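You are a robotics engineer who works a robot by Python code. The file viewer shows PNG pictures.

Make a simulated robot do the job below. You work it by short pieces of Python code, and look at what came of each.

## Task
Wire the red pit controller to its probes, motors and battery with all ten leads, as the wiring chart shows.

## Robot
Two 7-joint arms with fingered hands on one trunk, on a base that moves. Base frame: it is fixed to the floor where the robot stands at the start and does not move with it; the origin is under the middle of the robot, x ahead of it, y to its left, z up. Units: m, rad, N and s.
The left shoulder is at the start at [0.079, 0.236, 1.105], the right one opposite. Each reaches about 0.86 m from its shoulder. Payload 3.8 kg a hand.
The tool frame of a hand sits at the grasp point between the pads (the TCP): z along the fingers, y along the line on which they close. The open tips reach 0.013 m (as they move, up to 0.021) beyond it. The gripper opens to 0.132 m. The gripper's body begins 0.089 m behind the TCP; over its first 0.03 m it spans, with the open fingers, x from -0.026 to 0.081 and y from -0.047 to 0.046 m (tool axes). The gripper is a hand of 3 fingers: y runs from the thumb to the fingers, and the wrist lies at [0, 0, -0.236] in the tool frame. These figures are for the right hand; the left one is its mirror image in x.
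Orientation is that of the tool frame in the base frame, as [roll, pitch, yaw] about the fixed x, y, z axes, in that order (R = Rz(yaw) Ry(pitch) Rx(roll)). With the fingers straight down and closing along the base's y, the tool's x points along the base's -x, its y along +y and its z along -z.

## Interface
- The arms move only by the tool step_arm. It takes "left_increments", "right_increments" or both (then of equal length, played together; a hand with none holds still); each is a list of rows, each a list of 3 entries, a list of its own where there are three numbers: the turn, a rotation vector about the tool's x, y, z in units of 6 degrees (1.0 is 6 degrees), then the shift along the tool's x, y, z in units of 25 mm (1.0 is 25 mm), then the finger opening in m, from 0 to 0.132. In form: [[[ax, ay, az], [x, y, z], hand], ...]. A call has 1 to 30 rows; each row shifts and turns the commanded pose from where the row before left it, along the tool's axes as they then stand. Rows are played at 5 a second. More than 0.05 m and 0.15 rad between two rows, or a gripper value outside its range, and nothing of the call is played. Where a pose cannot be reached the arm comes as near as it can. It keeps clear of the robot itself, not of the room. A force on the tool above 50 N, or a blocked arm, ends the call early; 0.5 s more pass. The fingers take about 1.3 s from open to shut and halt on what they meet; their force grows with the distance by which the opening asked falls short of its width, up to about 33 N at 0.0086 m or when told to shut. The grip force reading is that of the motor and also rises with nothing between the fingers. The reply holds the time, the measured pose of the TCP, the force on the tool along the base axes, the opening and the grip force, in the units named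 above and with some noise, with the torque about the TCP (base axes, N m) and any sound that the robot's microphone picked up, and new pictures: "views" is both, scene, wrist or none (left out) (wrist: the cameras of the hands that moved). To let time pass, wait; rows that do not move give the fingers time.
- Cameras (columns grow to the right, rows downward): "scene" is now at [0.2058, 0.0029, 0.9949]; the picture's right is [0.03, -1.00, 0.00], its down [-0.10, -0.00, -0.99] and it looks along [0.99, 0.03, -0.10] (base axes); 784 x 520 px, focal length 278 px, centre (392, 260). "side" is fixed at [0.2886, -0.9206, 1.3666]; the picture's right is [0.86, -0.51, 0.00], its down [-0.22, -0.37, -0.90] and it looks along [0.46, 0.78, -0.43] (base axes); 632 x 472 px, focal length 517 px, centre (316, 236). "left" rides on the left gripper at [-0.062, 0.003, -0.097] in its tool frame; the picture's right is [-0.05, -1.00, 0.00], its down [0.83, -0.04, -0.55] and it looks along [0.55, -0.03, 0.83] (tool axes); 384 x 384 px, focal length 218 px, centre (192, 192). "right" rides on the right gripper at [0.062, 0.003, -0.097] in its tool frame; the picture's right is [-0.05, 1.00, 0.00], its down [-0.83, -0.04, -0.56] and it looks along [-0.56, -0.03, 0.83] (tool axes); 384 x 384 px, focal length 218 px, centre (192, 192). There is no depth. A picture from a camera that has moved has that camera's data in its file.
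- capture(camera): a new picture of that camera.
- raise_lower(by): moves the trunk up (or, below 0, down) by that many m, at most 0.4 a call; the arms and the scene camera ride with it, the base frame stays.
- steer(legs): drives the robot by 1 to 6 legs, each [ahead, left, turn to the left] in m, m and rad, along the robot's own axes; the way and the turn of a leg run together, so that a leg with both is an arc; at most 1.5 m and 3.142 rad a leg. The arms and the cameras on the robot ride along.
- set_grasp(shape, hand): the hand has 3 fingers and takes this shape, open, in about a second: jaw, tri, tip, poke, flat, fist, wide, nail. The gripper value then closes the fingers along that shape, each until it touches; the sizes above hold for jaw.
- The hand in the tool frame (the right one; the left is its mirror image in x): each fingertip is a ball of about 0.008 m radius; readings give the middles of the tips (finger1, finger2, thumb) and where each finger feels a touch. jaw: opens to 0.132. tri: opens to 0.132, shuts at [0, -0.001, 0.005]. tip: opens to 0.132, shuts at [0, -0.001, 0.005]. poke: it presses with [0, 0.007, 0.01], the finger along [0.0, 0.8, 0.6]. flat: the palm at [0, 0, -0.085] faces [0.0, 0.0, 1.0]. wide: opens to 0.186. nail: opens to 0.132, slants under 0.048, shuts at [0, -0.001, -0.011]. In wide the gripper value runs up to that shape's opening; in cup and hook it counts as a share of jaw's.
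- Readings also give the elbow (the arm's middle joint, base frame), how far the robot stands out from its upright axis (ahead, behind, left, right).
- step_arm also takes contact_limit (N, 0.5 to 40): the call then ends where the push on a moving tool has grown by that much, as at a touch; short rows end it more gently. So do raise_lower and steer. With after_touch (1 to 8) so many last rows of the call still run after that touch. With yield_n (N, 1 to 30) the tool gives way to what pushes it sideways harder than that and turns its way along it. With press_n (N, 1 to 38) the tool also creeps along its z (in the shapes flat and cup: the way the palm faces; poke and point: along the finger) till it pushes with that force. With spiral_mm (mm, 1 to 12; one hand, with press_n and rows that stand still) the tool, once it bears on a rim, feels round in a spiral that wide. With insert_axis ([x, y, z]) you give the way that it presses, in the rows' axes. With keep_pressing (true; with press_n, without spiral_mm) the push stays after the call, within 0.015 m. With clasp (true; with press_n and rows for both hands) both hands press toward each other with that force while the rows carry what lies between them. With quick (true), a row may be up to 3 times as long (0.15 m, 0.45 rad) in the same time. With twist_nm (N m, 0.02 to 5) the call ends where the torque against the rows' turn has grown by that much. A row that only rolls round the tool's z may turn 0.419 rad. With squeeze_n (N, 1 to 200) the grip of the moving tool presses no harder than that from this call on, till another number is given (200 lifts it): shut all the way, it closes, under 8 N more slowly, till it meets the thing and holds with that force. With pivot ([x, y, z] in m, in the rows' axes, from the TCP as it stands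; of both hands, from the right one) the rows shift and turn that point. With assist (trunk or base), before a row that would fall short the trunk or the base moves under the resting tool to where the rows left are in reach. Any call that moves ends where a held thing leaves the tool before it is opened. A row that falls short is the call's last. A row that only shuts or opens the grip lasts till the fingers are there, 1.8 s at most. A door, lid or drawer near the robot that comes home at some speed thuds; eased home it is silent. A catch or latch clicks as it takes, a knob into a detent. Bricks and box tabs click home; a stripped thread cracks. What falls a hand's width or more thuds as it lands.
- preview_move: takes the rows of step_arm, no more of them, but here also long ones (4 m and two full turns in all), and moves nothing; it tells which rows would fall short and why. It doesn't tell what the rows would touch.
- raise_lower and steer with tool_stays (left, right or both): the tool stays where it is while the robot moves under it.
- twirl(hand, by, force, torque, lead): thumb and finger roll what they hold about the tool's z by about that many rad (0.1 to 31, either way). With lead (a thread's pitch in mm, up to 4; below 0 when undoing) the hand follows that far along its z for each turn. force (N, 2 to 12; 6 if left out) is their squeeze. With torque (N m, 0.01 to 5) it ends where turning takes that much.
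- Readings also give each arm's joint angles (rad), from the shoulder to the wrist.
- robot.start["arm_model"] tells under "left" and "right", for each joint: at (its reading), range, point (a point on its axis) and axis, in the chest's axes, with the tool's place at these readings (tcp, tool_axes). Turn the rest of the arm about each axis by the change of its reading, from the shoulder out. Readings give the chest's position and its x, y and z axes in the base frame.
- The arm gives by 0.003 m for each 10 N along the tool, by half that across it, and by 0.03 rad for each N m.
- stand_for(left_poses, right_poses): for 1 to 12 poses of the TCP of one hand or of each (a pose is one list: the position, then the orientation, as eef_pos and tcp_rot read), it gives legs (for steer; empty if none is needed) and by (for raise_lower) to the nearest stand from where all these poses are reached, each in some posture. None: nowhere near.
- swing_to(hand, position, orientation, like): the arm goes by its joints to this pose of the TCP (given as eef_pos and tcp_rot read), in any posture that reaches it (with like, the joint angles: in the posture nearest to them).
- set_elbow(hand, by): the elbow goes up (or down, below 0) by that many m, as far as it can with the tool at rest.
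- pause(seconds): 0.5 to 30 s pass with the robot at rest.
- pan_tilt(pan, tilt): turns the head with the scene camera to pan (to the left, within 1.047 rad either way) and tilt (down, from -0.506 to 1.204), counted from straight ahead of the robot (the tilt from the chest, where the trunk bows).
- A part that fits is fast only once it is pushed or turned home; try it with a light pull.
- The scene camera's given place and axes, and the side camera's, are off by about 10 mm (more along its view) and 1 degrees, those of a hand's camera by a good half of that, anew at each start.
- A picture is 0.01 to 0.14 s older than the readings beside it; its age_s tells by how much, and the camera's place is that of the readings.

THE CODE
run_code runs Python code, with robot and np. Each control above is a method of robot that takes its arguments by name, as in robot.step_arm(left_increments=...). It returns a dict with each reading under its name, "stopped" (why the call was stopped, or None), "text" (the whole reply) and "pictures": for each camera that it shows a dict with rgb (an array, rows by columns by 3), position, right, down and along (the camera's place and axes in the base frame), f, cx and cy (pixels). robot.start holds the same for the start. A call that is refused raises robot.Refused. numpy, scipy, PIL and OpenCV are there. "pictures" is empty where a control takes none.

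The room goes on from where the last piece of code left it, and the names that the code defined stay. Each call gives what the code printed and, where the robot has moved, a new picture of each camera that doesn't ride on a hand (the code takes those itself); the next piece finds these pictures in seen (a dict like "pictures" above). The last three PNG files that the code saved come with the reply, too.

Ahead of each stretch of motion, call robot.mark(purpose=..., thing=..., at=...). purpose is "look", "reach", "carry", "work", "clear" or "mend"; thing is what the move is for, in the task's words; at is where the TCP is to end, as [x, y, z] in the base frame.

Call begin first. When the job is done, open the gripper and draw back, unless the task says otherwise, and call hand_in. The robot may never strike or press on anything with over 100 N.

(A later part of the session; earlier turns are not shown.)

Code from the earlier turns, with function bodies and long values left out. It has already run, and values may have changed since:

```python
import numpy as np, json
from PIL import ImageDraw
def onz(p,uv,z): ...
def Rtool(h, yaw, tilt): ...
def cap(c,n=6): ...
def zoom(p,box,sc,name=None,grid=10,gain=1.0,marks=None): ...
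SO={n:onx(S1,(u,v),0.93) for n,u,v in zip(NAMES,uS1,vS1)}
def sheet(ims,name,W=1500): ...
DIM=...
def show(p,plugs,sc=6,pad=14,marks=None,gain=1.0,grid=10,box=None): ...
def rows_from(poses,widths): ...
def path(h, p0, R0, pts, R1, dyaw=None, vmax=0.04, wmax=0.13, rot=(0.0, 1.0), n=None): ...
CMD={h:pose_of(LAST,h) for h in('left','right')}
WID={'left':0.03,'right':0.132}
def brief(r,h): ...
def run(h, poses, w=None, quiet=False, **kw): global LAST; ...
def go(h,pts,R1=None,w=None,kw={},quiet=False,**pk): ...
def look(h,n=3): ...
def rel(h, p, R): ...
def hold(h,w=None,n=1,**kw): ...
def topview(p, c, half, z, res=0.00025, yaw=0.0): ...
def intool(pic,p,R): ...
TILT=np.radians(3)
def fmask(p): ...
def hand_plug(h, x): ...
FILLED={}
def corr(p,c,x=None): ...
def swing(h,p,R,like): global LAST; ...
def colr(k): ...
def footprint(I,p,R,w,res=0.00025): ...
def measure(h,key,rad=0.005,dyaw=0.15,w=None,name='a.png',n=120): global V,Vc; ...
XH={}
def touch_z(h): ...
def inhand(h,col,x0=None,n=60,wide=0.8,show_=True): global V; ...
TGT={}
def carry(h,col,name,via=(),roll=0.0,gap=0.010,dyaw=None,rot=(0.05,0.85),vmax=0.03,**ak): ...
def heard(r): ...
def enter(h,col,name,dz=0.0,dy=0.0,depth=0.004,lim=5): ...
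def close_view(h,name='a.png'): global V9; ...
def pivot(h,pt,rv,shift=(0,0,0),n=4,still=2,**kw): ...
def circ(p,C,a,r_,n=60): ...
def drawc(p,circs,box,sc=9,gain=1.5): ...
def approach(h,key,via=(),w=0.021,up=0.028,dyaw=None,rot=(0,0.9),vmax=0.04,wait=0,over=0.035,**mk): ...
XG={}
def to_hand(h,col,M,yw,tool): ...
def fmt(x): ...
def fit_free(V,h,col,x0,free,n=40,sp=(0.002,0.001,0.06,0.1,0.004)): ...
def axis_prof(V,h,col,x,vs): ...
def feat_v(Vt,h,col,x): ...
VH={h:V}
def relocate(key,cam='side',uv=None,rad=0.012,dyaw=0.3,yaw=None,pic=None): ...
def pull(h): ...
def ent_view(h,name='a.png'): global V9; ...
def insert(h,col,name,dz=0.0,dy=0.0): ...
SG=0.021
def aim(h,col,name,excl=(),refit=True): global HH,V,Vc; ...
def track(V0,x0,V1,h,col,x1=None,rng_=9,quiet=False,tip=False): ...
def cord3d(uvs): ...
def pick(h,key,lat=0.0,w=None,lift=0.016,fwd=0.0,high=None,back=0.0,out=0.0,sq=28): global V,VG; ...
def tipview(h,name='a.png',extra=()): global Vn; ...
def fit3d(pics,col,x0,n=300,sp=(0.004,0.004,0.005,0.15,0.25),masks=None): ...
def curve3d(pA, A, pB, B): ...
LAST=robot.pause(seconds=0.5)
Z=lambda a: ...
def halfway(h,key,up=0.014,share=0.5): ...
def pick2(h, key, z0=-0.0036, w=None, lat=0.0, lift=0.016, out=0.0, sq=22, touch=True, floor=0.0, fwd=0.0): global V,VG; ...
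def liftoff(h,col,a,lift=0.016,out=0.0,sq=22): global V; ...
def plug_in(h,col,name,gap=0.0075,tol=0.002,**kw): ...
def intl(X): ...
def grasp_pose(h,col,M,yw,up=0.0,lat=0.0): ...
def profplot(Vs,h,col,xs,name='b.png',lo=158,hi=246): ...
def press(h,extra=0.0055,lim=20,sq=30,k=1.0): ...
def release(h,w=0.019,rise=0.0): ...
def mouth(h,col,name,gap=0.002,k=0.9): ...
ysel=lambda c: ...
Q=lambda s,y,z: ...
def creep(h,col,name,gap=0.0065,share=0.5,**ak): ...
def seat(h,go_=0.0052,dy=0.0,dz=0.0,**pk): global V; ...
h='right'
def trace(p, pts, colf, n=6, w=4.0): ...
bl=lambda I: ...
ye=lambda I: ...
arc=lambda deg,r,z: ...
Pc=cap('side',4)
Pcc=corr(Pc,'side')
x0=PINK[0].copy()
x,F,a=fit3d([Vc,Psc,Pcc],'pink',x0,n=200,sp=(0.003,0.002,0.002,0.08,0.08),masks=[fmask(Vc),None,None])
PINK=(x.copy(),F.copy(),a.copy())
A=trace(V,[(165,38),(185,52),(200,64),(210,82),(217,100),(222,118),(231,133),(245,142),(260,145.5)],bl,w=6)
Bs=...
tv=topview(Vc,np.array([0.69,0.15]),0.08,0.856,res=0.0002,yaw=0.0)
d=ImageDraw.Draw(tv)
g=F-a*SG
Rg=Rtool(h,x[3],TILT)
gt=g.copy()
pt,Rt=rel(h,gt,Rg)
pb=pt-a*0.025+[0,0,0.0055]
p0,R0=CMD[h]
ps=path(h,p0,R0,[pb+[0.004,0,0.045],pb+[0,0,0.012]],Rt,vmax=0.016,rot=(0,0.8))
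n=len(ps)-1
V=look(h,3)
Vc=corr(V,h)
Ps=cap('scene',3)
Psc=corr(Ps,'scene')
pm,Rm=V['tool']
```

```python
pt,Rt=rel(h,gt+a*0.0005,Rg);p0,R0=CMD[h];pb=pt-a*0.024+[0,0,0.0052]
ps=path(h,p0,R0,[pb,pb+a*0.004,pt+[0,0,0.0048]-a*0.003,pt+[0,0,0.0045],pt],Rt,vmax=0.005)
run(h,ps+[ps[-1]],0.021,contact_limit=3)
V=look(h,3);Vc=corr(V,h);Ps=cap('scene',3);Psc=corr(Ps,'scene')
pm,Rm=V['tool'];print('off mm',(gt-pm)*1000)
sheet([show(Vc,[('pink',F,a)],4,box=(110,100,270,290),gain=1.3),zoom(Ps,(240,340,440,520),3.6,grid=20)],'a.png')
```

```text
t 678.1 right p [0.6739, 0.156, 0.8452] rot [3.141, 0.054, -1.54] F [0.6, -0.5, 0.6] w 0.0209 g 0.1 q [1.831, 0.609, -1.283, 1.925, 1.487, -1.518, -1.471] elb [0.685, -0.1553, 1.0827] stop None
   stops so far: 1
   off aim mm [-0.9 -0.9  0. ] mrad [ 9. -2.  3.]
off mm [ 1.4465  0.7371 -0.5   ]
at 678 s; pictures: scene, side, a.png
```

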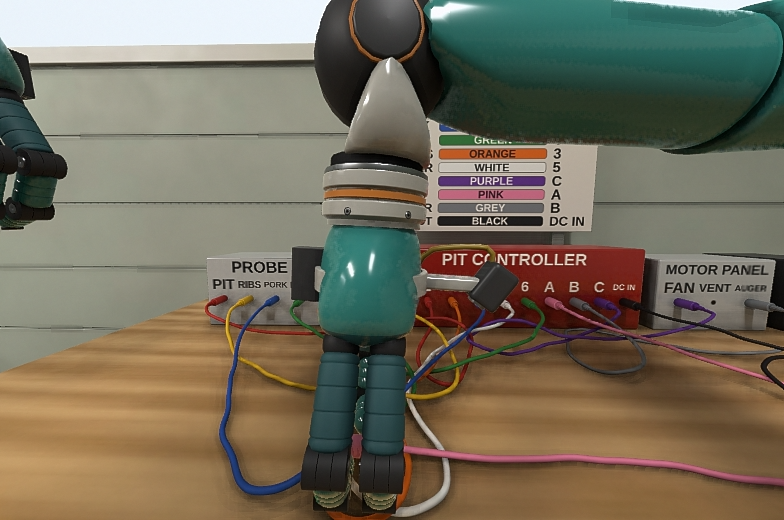

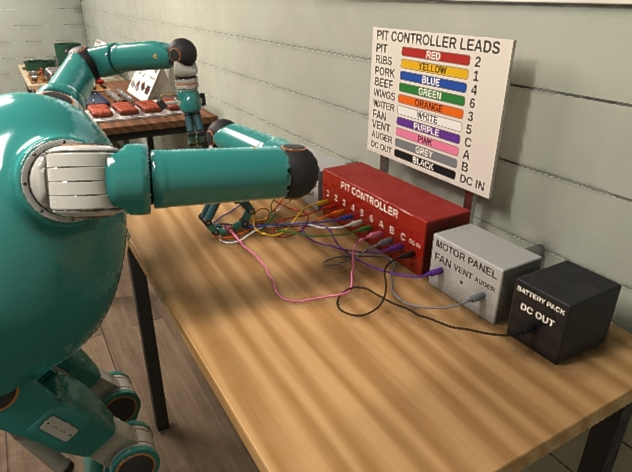

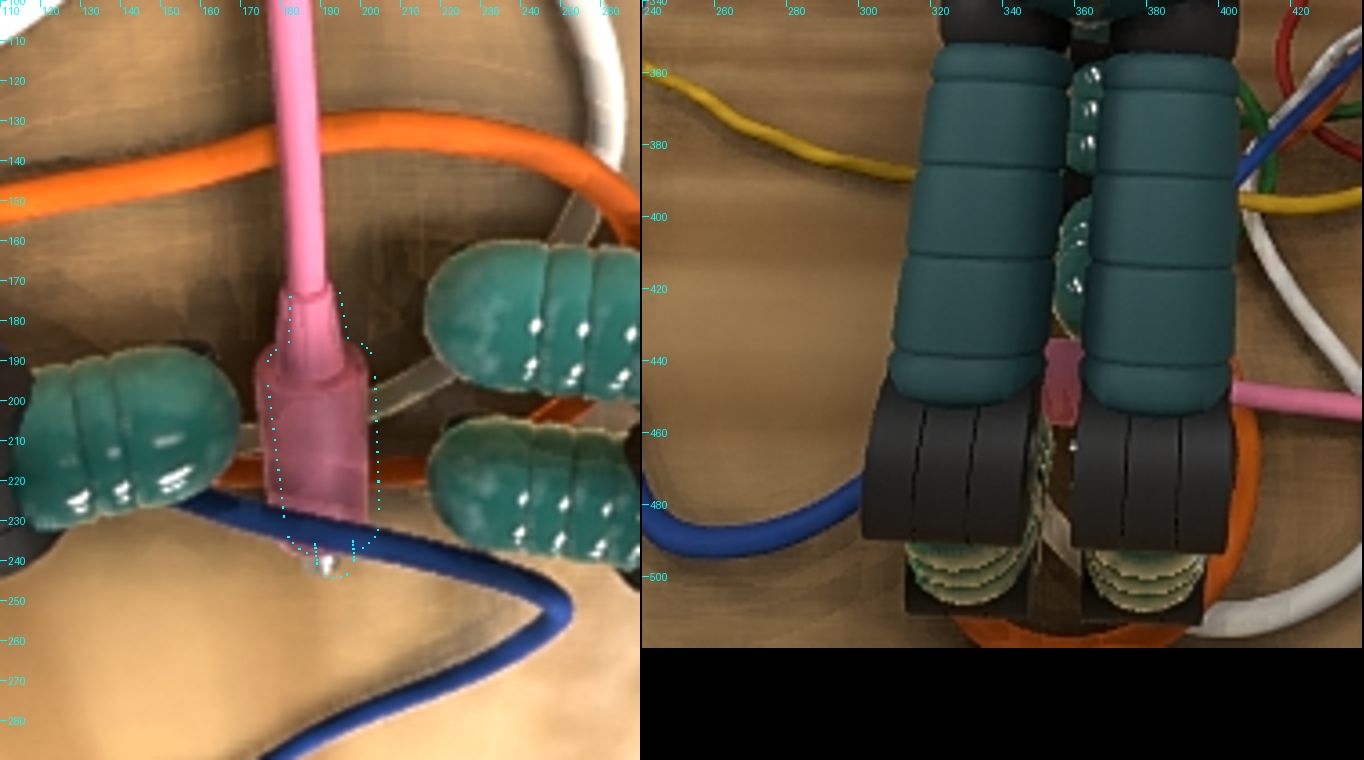

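```python
p0,R0=CMD[h];d=-R0[:,1]*0.0018+a*0.0006+[0,0,-0.0004]
run(h,[(p0,R0)]+[(p0+d,R0)]*6,[0.021,0.021]+[0.0]*4,squeeze_n=5)
print(LAST.get('right_touch'))
if touch_z(h)[1]<3: hold(h,0.0,3,quiet=True);print('shut2',LAST[h+'_width'],LAST.get(h+'_touch'))
VG=look(h,4);x0=to_hand(h,'pink',PINK[0][:3],PINK[0][3],VG['tool']);print('from table fit',fmt(x0));x0[1]=-0.0005;x0[2]=-0.05
XG[h],Vt,q=fit_free(VG,h,'pink',x0,(0,1,2),300,(0.003,0.0015,0.13,0,0));print(fmt(XG[h]),round(q))
sheet([show(Vt,[('pink',*hand_plug(h,XG[h]))],6,box=(140,145,250,265),gain=1.3),zoom(VG,(0,0,384,384),1.8,grid=0)],'a.png')
```

```text
t 680.0 right p [0.675, 0.1572, 0.845] rot [3.141, 0.054, -1.54] F [-0.27, -0.01, 0.22] w 0.0055 g 4.9 q [1.831, 0.607, -1.283, 1.918, 1.487, -1.518, -1.477] elb [0.685, -0.1553, 1.0827] stop None
   right_touch: [[0.009, 0.0023, -0.0065], [-0.0119, 0.0051, -0.0075], [-0.0007, -0.0062, -0.007]]
   stops so far: 1
   off aim mm [-1.5 -0.4  0.2] mrad [ 9. -2.  3.]
[[0.009, 0.0023, -0.0065], [-0.0119, 0.0051, -0.0075], [-0.0007, -0.0062, -0.007]]
from table fit s 20.9 y -0.3 yaw 0.0 pitch -3.1 z0 -7.7
s 21.9 y -1.0 yaw 0.0 pitch -3.1 z0 -7.7 304
at 680 s; pictures: scene, side, a.png
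```

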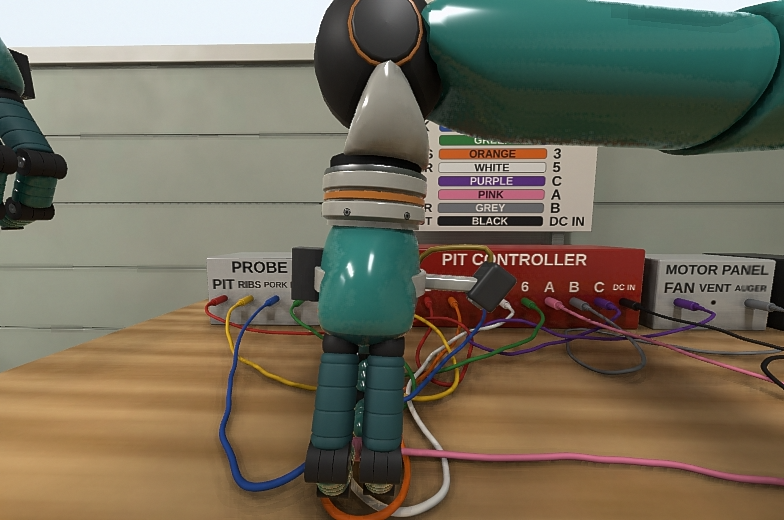

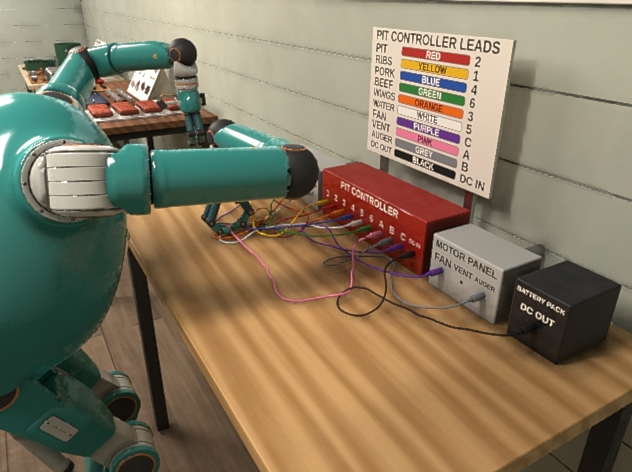

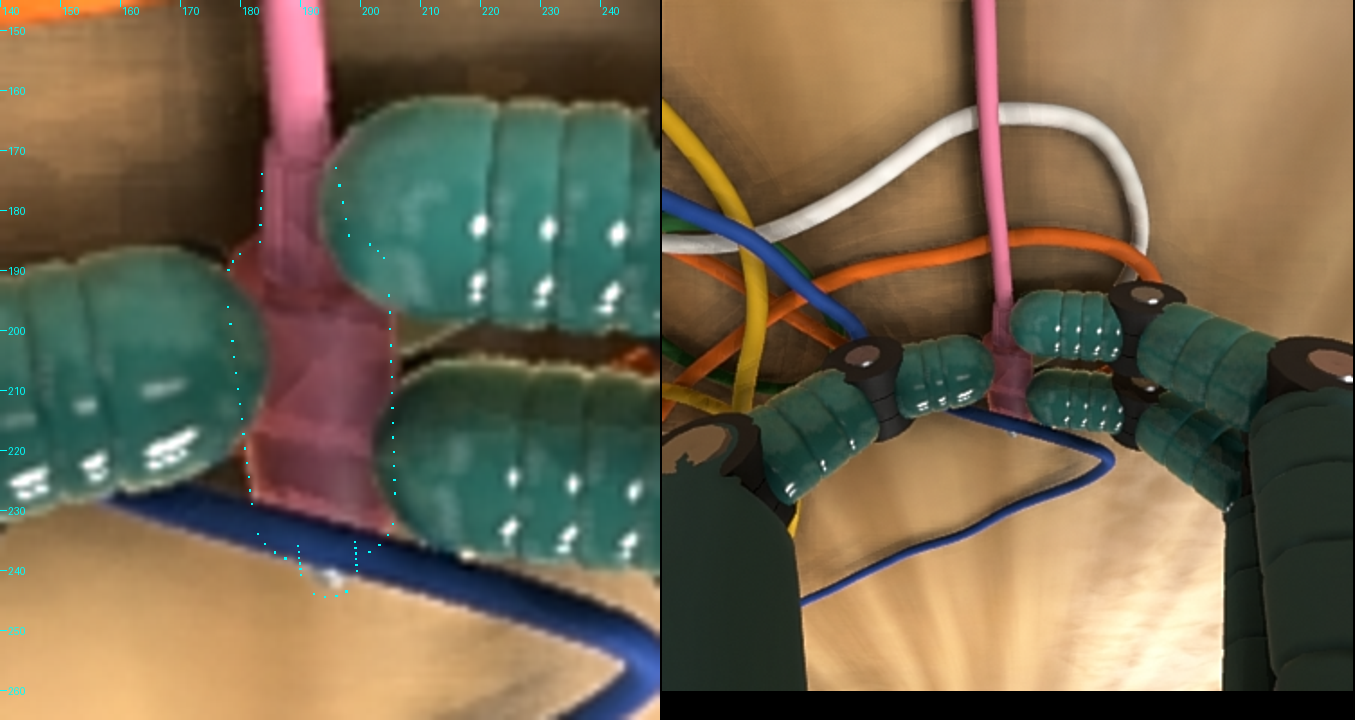

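```python
p0,R0=CMD[h]
robot.mark(purpose="carry",thing="pink lead's plug, out from under the blue lead",at=[float(v) for v in p0-a*0.06+[-0.008,0,0.02]])
ps=path(h,p0,R0,[p0+[0,0,0.005],p0+[0,0,0.006]-a*0.012,p0+[-0.005,0,0.007]-a*0.05,p0+[-0.008,0,0.010]-a*0.06],R0,vmax=0.008)
run(h,ps,0.0,squeeze_n=10)
V=look(h,3);Ps=cap('scene',3);print(LAST.get('right_touch'))
sheet([zoom(V,(0,0,384,384),1.8,grid=0),zoom(Ps,(240,320,540,520),2.6,grid=20)],'a.png')
```

```text
t 682.4 right p [0.6692, 0.0967, 0.8542] rot [3.14, 0.048, -1.539] F [0.1, -0.3, 0.1] w 0.0049 g 10.1 q [1.789, 0.789, -1.251, 2.082, 1.51, -1.531, -1.497] elb [0.6697, -0.2153, 1.0905] stop None
   right_touch: [[0.0081, 0.0029, -0.0047], [-0.012, 0.006, -0.0058], [-0.0019, -0.0053, -0.0059]]
   stops so far: 1
   off aim mm [-1.2 -0.9 -0.5] mrad [ 3. -1.  4.]
[[0.0081, 0.0029, -0.0047], [-0.012, 0.006, -0.0058], [-0.0019, -0.0053, -0.0059]]
at 682 s; pictures: scene, side, a.png
```

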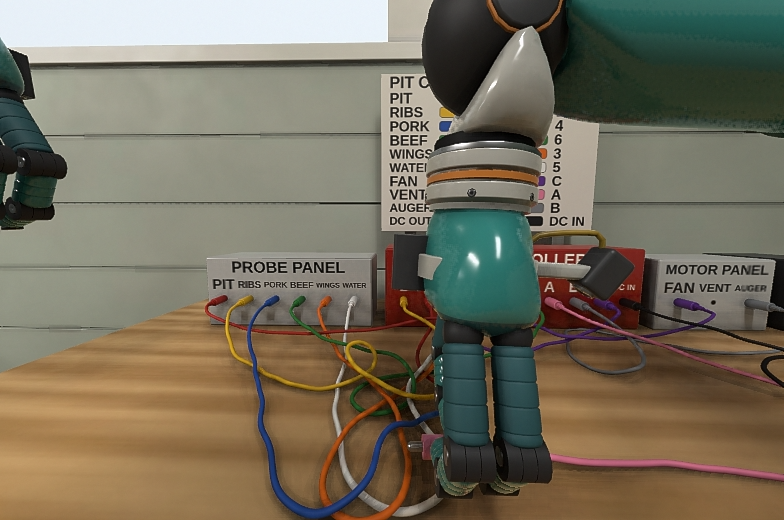

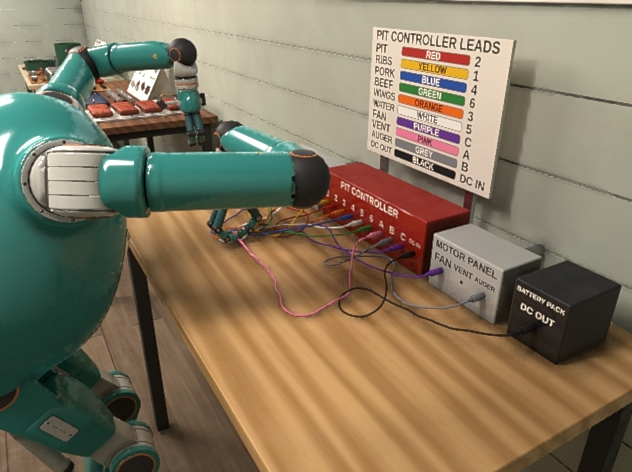

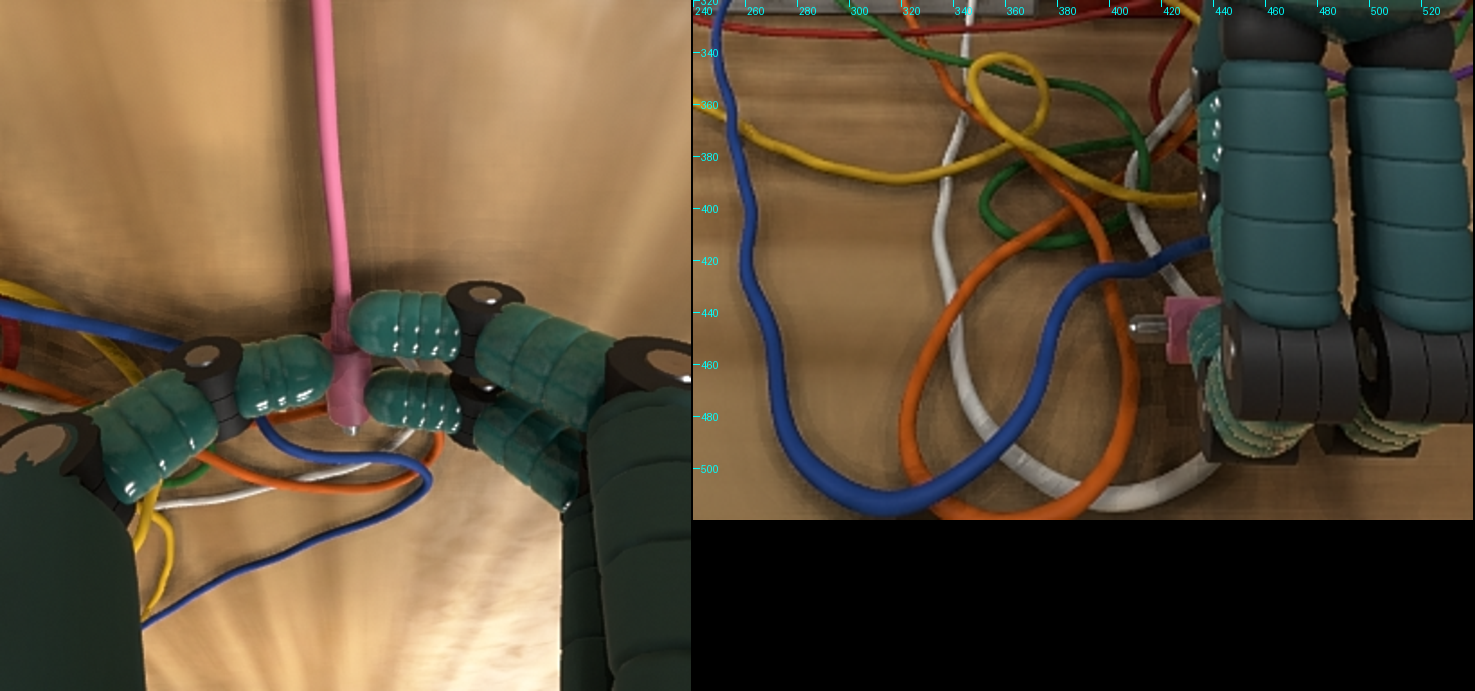

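```python
p0,R0=CMD[h]
robot.mark(purpose="carry",thing="pink lead's plug, to socket VENT",at=[0.894,-0.340,0.877])
ps=path(h,p0,R0,[p0+[0,-0.004,0.012],p0+[0,-0.012,0.026]],R0,vmax=0.008)
run(h,ps+[ps[-1]],0.0,squeeze_n=24)
V=look(h,5);VH[h]=V;Ps=cap('scene',5);Psc=corr(Ps,'scene');Pc=cap('side',5);Pcc=corr(Pc,'side')
xg=XG[h].copy()
XH[h],Vt=track(VG,XG[h],V,h,'pink',rng_=10,tip=False)
xf,_,q=fit_free(V,h,'pink',XH[h],(0,1,2),60,(0.002,0.001,0.05,0,0));print('free s',fmt(xf),round(q))
pm,Rm=V['tool'];Fh,ah=hand_plug(h,XH[h])
sheet([show(intool(corr(VG,h),*VG['tool']),[('pink',*hand_plug(h,XG[h]))],5,box=(150,155,230,255),gain=1.3),show(Vt,[('pink',*hand_plug(h,XH[h]))],5,box=(150,155,230,255),gain=1.3),show(Psc,[('pink',pm+Rm@Fh,Rm@ah)],-600,14,gain=1.4)],'a.png')
profplot([VG,V],h,'pink',[XG[h],XH[h]])
```

```text
t 683.9 right p [0.6692, 0.0862, 0.8802] rot [3.14, 0.048, -1.539] F [0.4, -0.1, -0.2] w 0.003 g 24.0 q [1.819, 0.836, -1.206, 2.107, 1.576, -1.562, -1.51] elb [0.6688, -0.2234, 1.1048] stop None
   right_touch: [[0.0077, 0.0022, -0.004], [-0.0122, 0.0061, -0.0042], [-0.0019, -0.006, -0.0034]]
   stops so far: 1
   off aim mm [-1.2  0.6 -0.5] mrad [ 3. -1.  4.]
edges moved px [-0.7 -3.6] match [0.77 0.9 ] -> s 21.9 y -0.6 yaw 0.1 pitch -2.4 z0 -5.0
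free s s 23.5 y -0.6 yaw -0.1 pitch -2.4 z0 -5.0 387
at 684 s; pictures: scene, side, a.png, b.png
```

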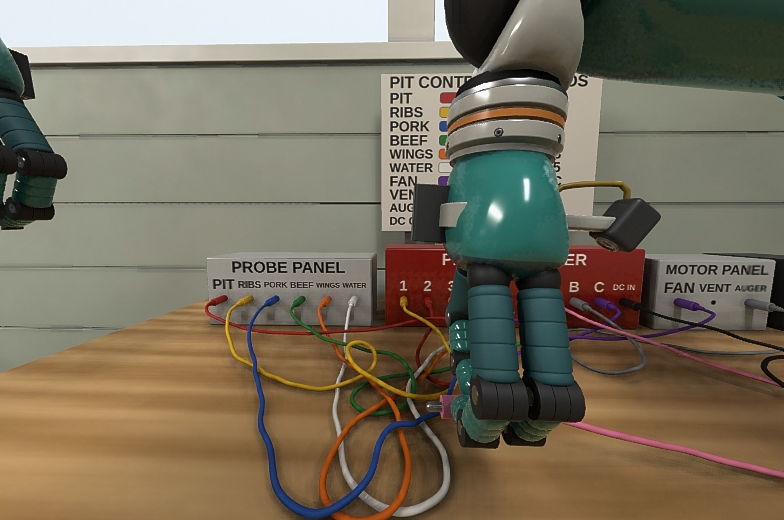

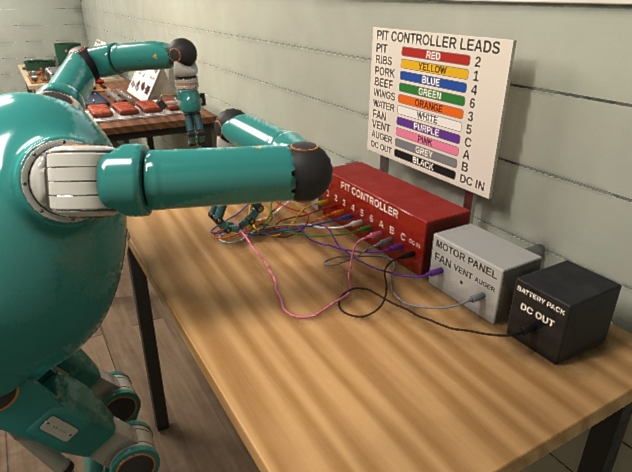

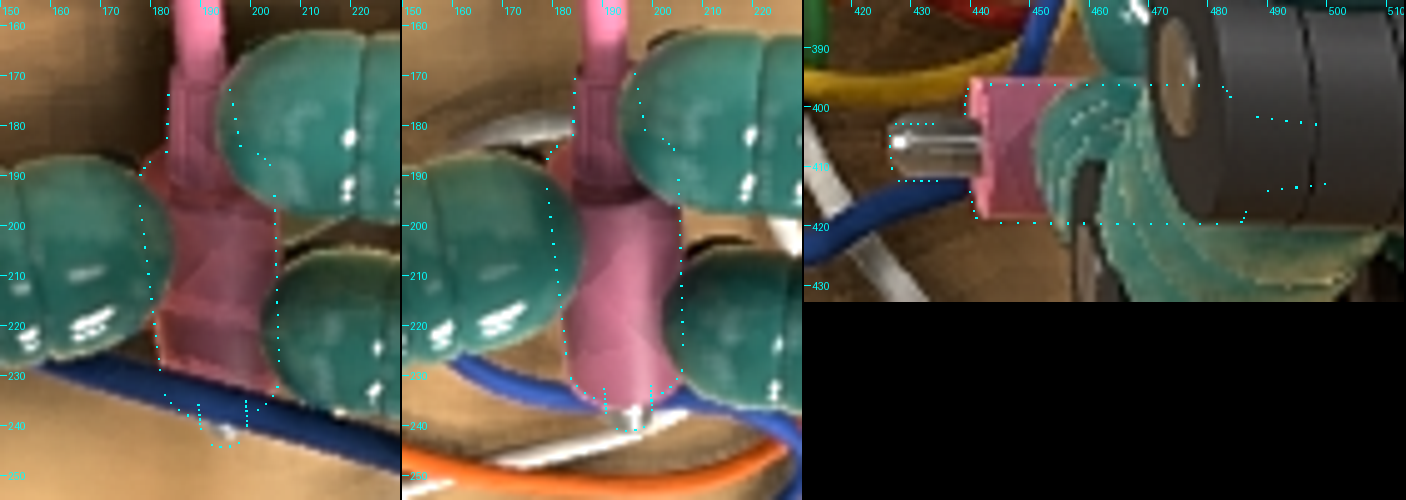

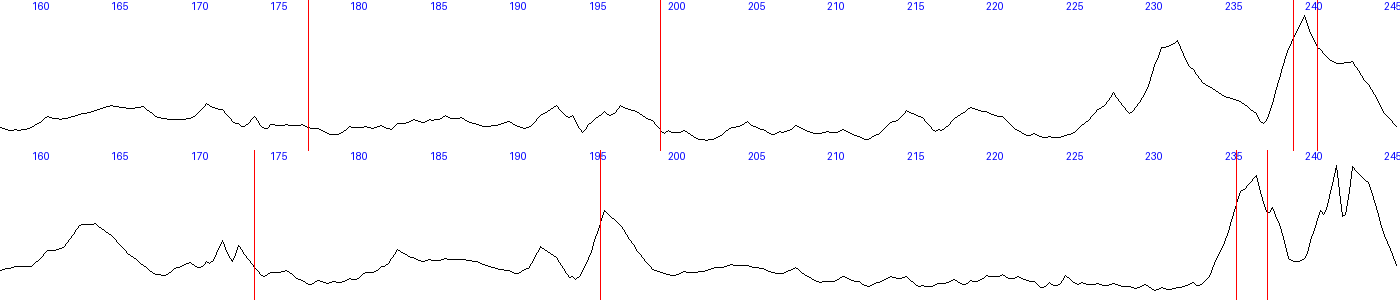

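```python
print([l for l in LAST['text'].split('\n') if 'right_fingertips' in l])
XH[h][0]=0.0216
carry(h,'pink','VENT',via=[[0.70,0.02,0.915],[0.74,-0.20,0.925],[0.78,-0.33,0.91]],gap=0.016,rot=(0.03,0.6),vmax=0.024,refit=False)
x,Vt=track(VH[h],XH[h],V,h,'pink',rng_=5,tip=False)
profplot([VH[h],V],h,'pink',[XH[h],XH[h]])
```

```text
['right_fingertips: [[0.0117, 0.0084, -0.0109], [-0.0119, 0.01, -0.0098], [0.0006, -0.0121, -0.0118]]']
t 689.7 right p [0.8887, -0.3382, 0.8771] rot [3.14, 0.041, 3.141] F [0.0, 0.3, -1.2] w 0.0033 g 23.6 q [1.667, 1.316, -1.22, 1.08, 1.656, -1.492, -1.422] elb [0.5799, -0.356, 1.1193] stop None
   right_touch: [[0.0073, 0.0034, -0.0038], [-0.0118, 0.006, -0.0045], [-0.0017, -0.006, -0.0043]]
   stops so far: 1
   off aim mm [ 0.9  1.3 -2.9] mrad [2. 1. 2.]
touch [[0.0073, 0.0034, -0.0038], [-0.0118, 0.006, -0.0045], [-0.0017, -0.006, -0.0043]]
holes ['VENT'] offset mm [0.2 0.7 0.2] res px [-0. -0.]
socket minus pin tip mm [15.3 -0.7  3.2] plug yaw, pitch deg [ 0.1 -0. ]
edges moved px [0.1 0.2] match [0.5  0.99] -> s 21.6 y -0.6 yaw -0.7 pitch -2.5 z0 -5.1
at 690 s; pictures: scene, side, a.png, b.png
```

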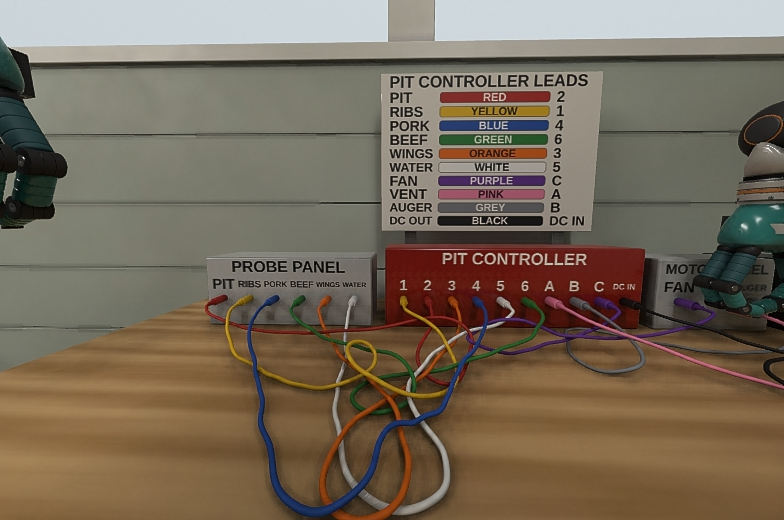

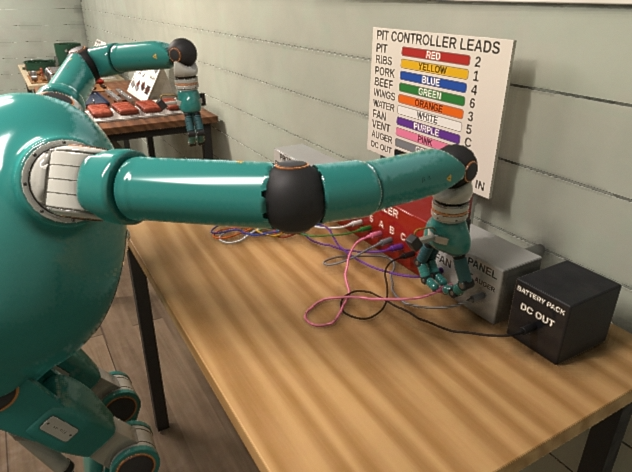

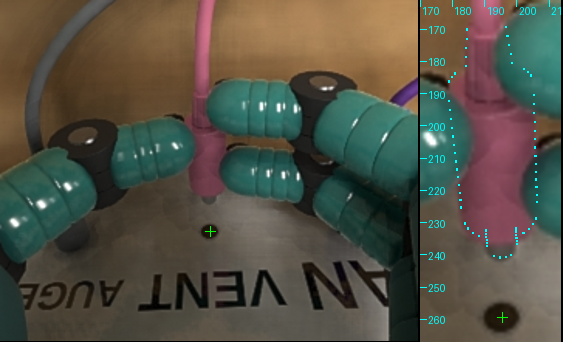

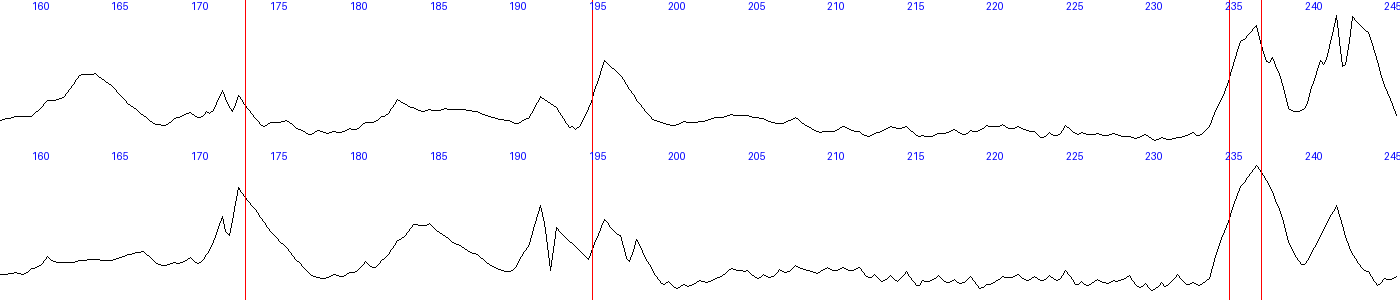

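```python
XH[h][1:3]=x[1:3]
creep(h,'pink','VENT',gap=0.008,share=0.3,refit=False)
import shutil;shutil.copy('a.png','b.png')
F_,a_=hand_plug(h,XH[h]);pm,Rm=V['tool'];dd=TGT[h]-(pm+Rm@(F_+a_*DIM['b']['lp']))
if np.hypot(dd[1],dd[2])<0.002: mouth(h,'pink','VENT')
```

```text
crept; off aim [ 0.6 -0.2 -4.7] [0.5, 0.4, -0.2]
touch [[0.0076, 0.0024, -0.0047], [-0.012, 0.0064, -0.004], [-0.0024, -0.0067, -0.0036]]
holes ['VENT'] offset mm [-0.6  0.2 -0.8] res px [-0.  0.]
socket minus pin tip mm [7.2 0.7 1.7] plug yaw, pitch deg [-0.8 -0.2]
t 691.2 right p [0.9012, -0.339, 0.8808] rot [3.139, 0.039, 3.14] F [-0.3, -0.2, -0.5] w 0.0033 g 24.2 q [1.691, 1.267, -1.218, 0.991, 1.644, -1.513, -1.461] elb [0.5949, -0.3435, 1.1204] stop None
   right_touch: [[0.007, 0.0021, -0.0042], [-0.0117, 0.0058, -0.0041], [-0.0018, -0.0062, -0.0034]]
   stops so far: 1
   off aim mm [ 0.7 -0.2 -3.1] mrad [3. 3. 1.]
tip [ 0.9309 -0.34    0.8857] px [194.8 237.4] target px [195.1 237.7]
at 691 s; pictures: scene, side, b.png, a.png
```

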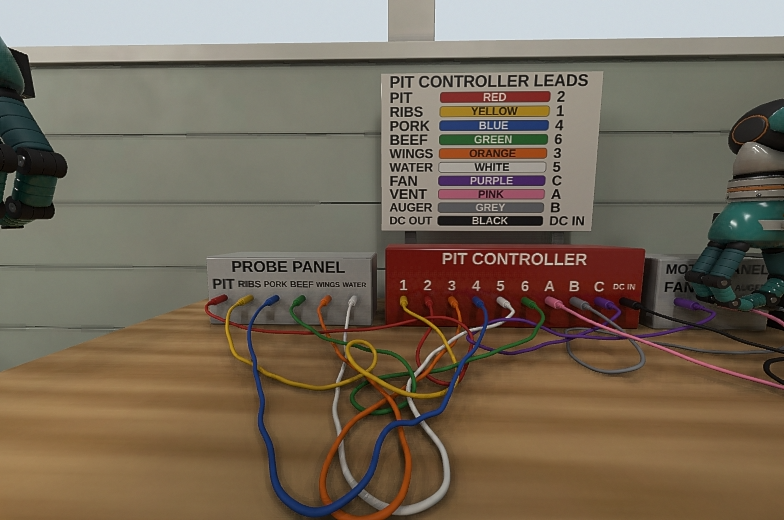

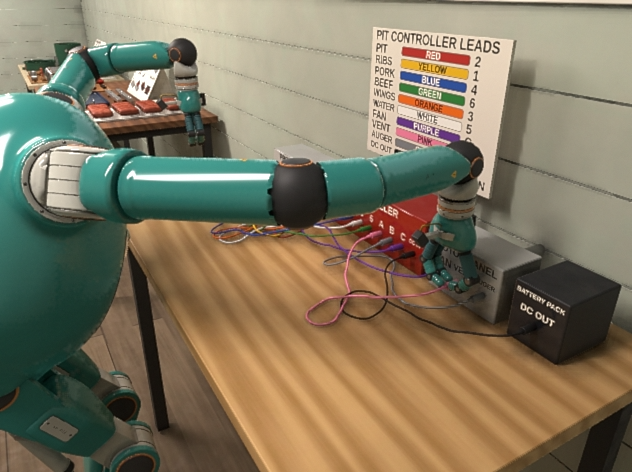

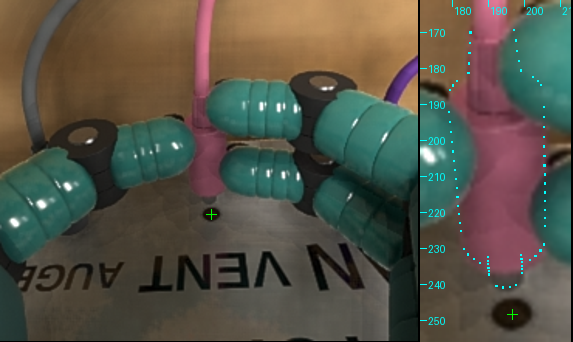

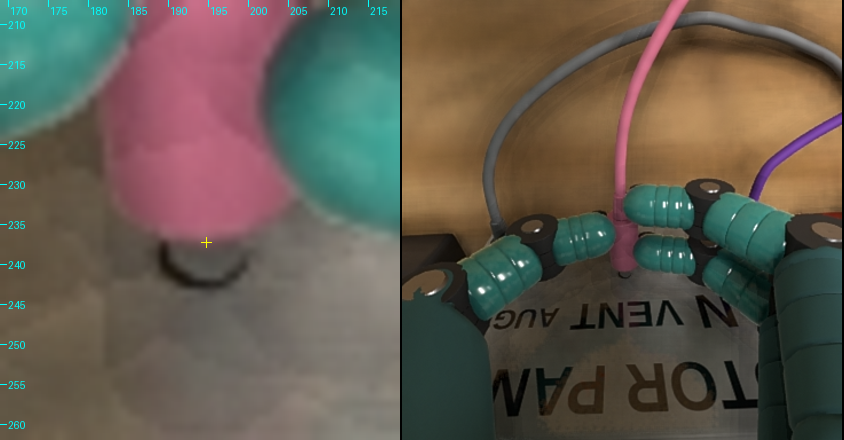

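```python
ok=seat(h,0.005,dy=0.0,dz=-0.0008,extra=0.004,lim=18);print(ok)
```

```text
depth 1.3 [-5.0, 0.3, -0.1] 
edges moved px [ 0.3 -1.1] match [0.87 1.  ] -> s 21.6 y -0.5 yaw -1.2 pitch -4.2 z0 -4.7
press: to home -0.1 F [-18.34, 0.59, 0.47]  ['heard: snap'] [[0.0082, 0.0022, -0.0044], [-0.0126, 0.0063, -0.0044], [-0.0005, -0.0064, -0.0039]]
edges moved px [-1.8 -1.3] match [0.82 0.99] -> s 21.6 y -0.7 yaw 0.8 pitch -1.3 z0 -3.7
pull [4.54, 0.4, -2.14] [] [0.9113, -0.3391, 0.8813]
True
at 696 s; pictures: scene, side, a.png
```

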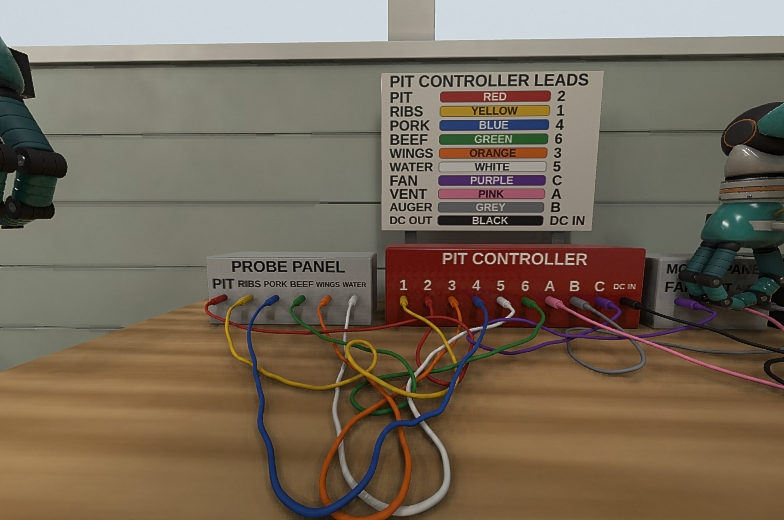

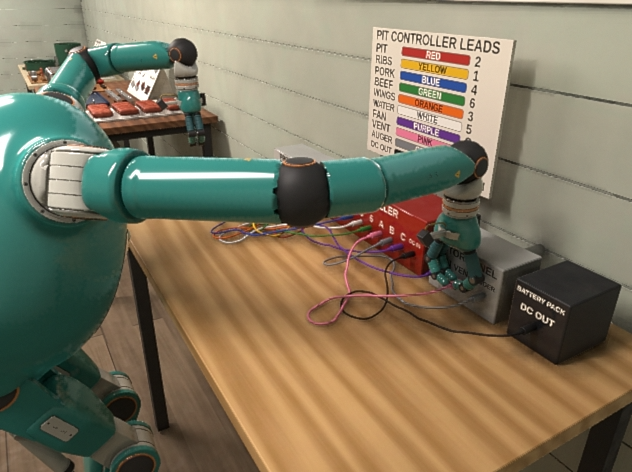

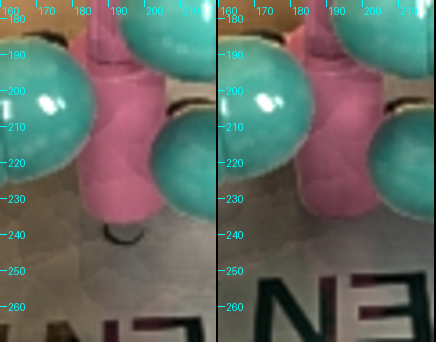

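```python
pts=release(h)
go(h,pts+[pts[-1]+[-0.04,0,0.03]],w=0.019,vmax=0.016)
V=look(h,5);Vc=corr(V,h)
seat_=lambda n:(FILLED[n],SO[n],np.array([1.,0,0]))
sheet([zoom(V,(0,0,384,384),1.8,grid=0,gain=1.2),show(Vc,[seat_(n) for n in('FAN','VENT','AUGER')],-780,16,gain=1.4)],'a.png')
```

```text
released 0.0188 [0.3, 0.2, 0.0] None []
t 698.9 right p [0.849, -0.3376, 0.9583] rot [-3.141, 0.041, -3.141] F [0.0, 0.0, 0.0] w 0.0189 g 0.0 q [1.726, 1.466, -1.155, 1.274, 1.688, -1.632, -1.344] elb [0.5453, -0.375, 1.1611] stop None
   stops so far: 1
   off aim mm [ 2.6  1.  -1.9] mrad [-1.  1.  3.]
at 699 s; pictures: scene, side, a.png
```

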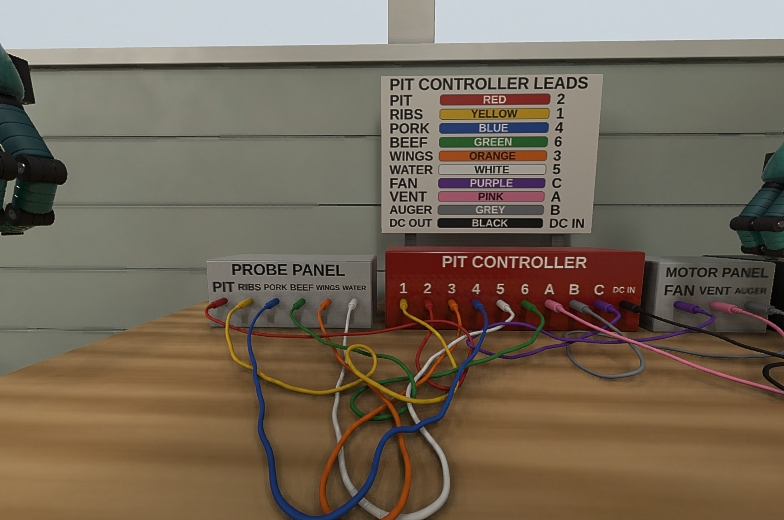

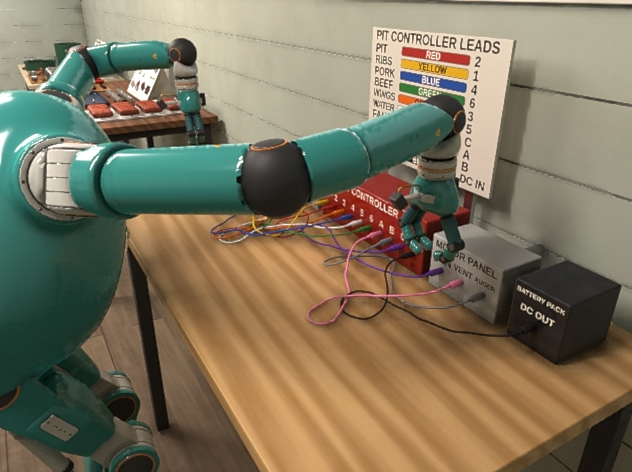

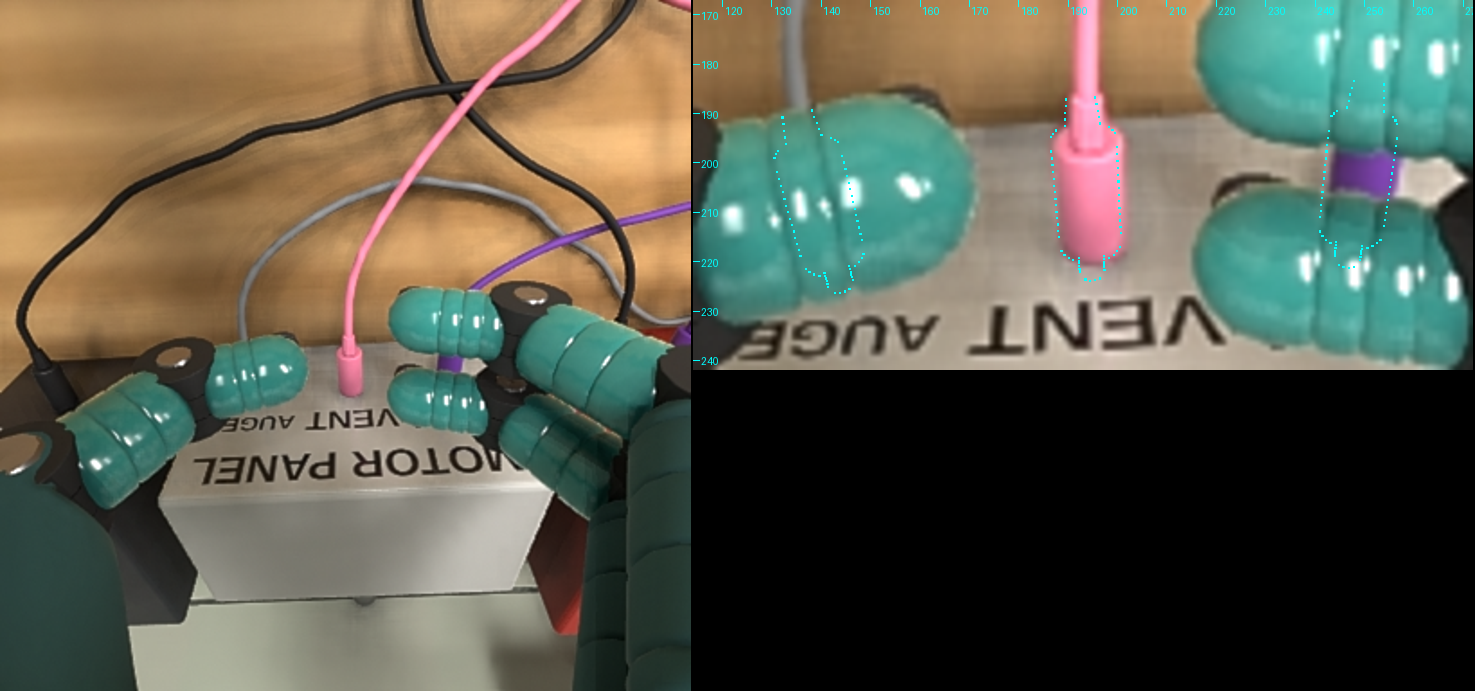

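```python
p0,R0=CMD[h];pe=np.array([0.70,-0.13,1.02])
robot.mark(purpose="clear",thing="pit controller and its leads",at=[float(v) for v in pe])
ps=path(h,p0,R0,[p0+[-0.07,0.03,0.045],pe],R0,vmax=0.03);n=len(ps)-1
ws=list(np.interp(np.arange(1,n+1),[0,2,n],[0.019,0.025,0.08]))
r=robot.step_arm(right_increments=rows_from(ps,ws),left_increments=[[[0,0,0],[0,0,0],float(w)] for w in ws]);LAST=r;CMD[h]=ps[-1];WID['left']=WID['right']=0.08
brief(r,'right');brief(r,'left')
V=look(h,8);Vc=corr(V,h);VL=look('left',8);VLc=corr(VL,'left');Ps=cap('scene',8);Psc=corr(Ps,'scene');Pc=cap('side',8);Pcc=corr(Pc,'side')
sheet([zoom(V,(0,0,384,384),1.9,grid=0,gain=1.2),zoom(VL,(0,0,384,384),1.9,grid=0,gain=1.2)],'a.png')
sheet([zoom(Ps,(195,245,500,345),4.8,grid=0,gain=1.5),zoom(Ps,(479,245,784,345),4.8,grid=0,gain=1.5)],'b.png')
zoom(Pc,(250,140,620,370),4,'c.png',grid=0,gain=1.3)
```

```text
t 701.7 right p [0.6991, -0.1321, 1.0166] rot [-3.141, 0.041, 3.141] F [0.0, -0.8, -0.1] w 0.0801 g 0.0 q [1.932, 1.534, -1.063, 2.115, 1.918, -1.716, -0.49] elb [0.5284, -0.3757, 1.1921] stop None
   stops so far: 1
t 701.7 left p [0.6982, 0.4327, 0.9886] rot [3.139, -0.042, -0.178] F [0.0, 0.0, 0.2] w 0.0773 g 0.1 q [1.717, 1.7, -0.967, 2.133, -1.262, 1.644, 2.299] elb [0.4864, 0.6514, 1.1851] stop None
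   stops so far: 1
at 702 s; pictures: scene, side, a.png, b.png, c.png
```

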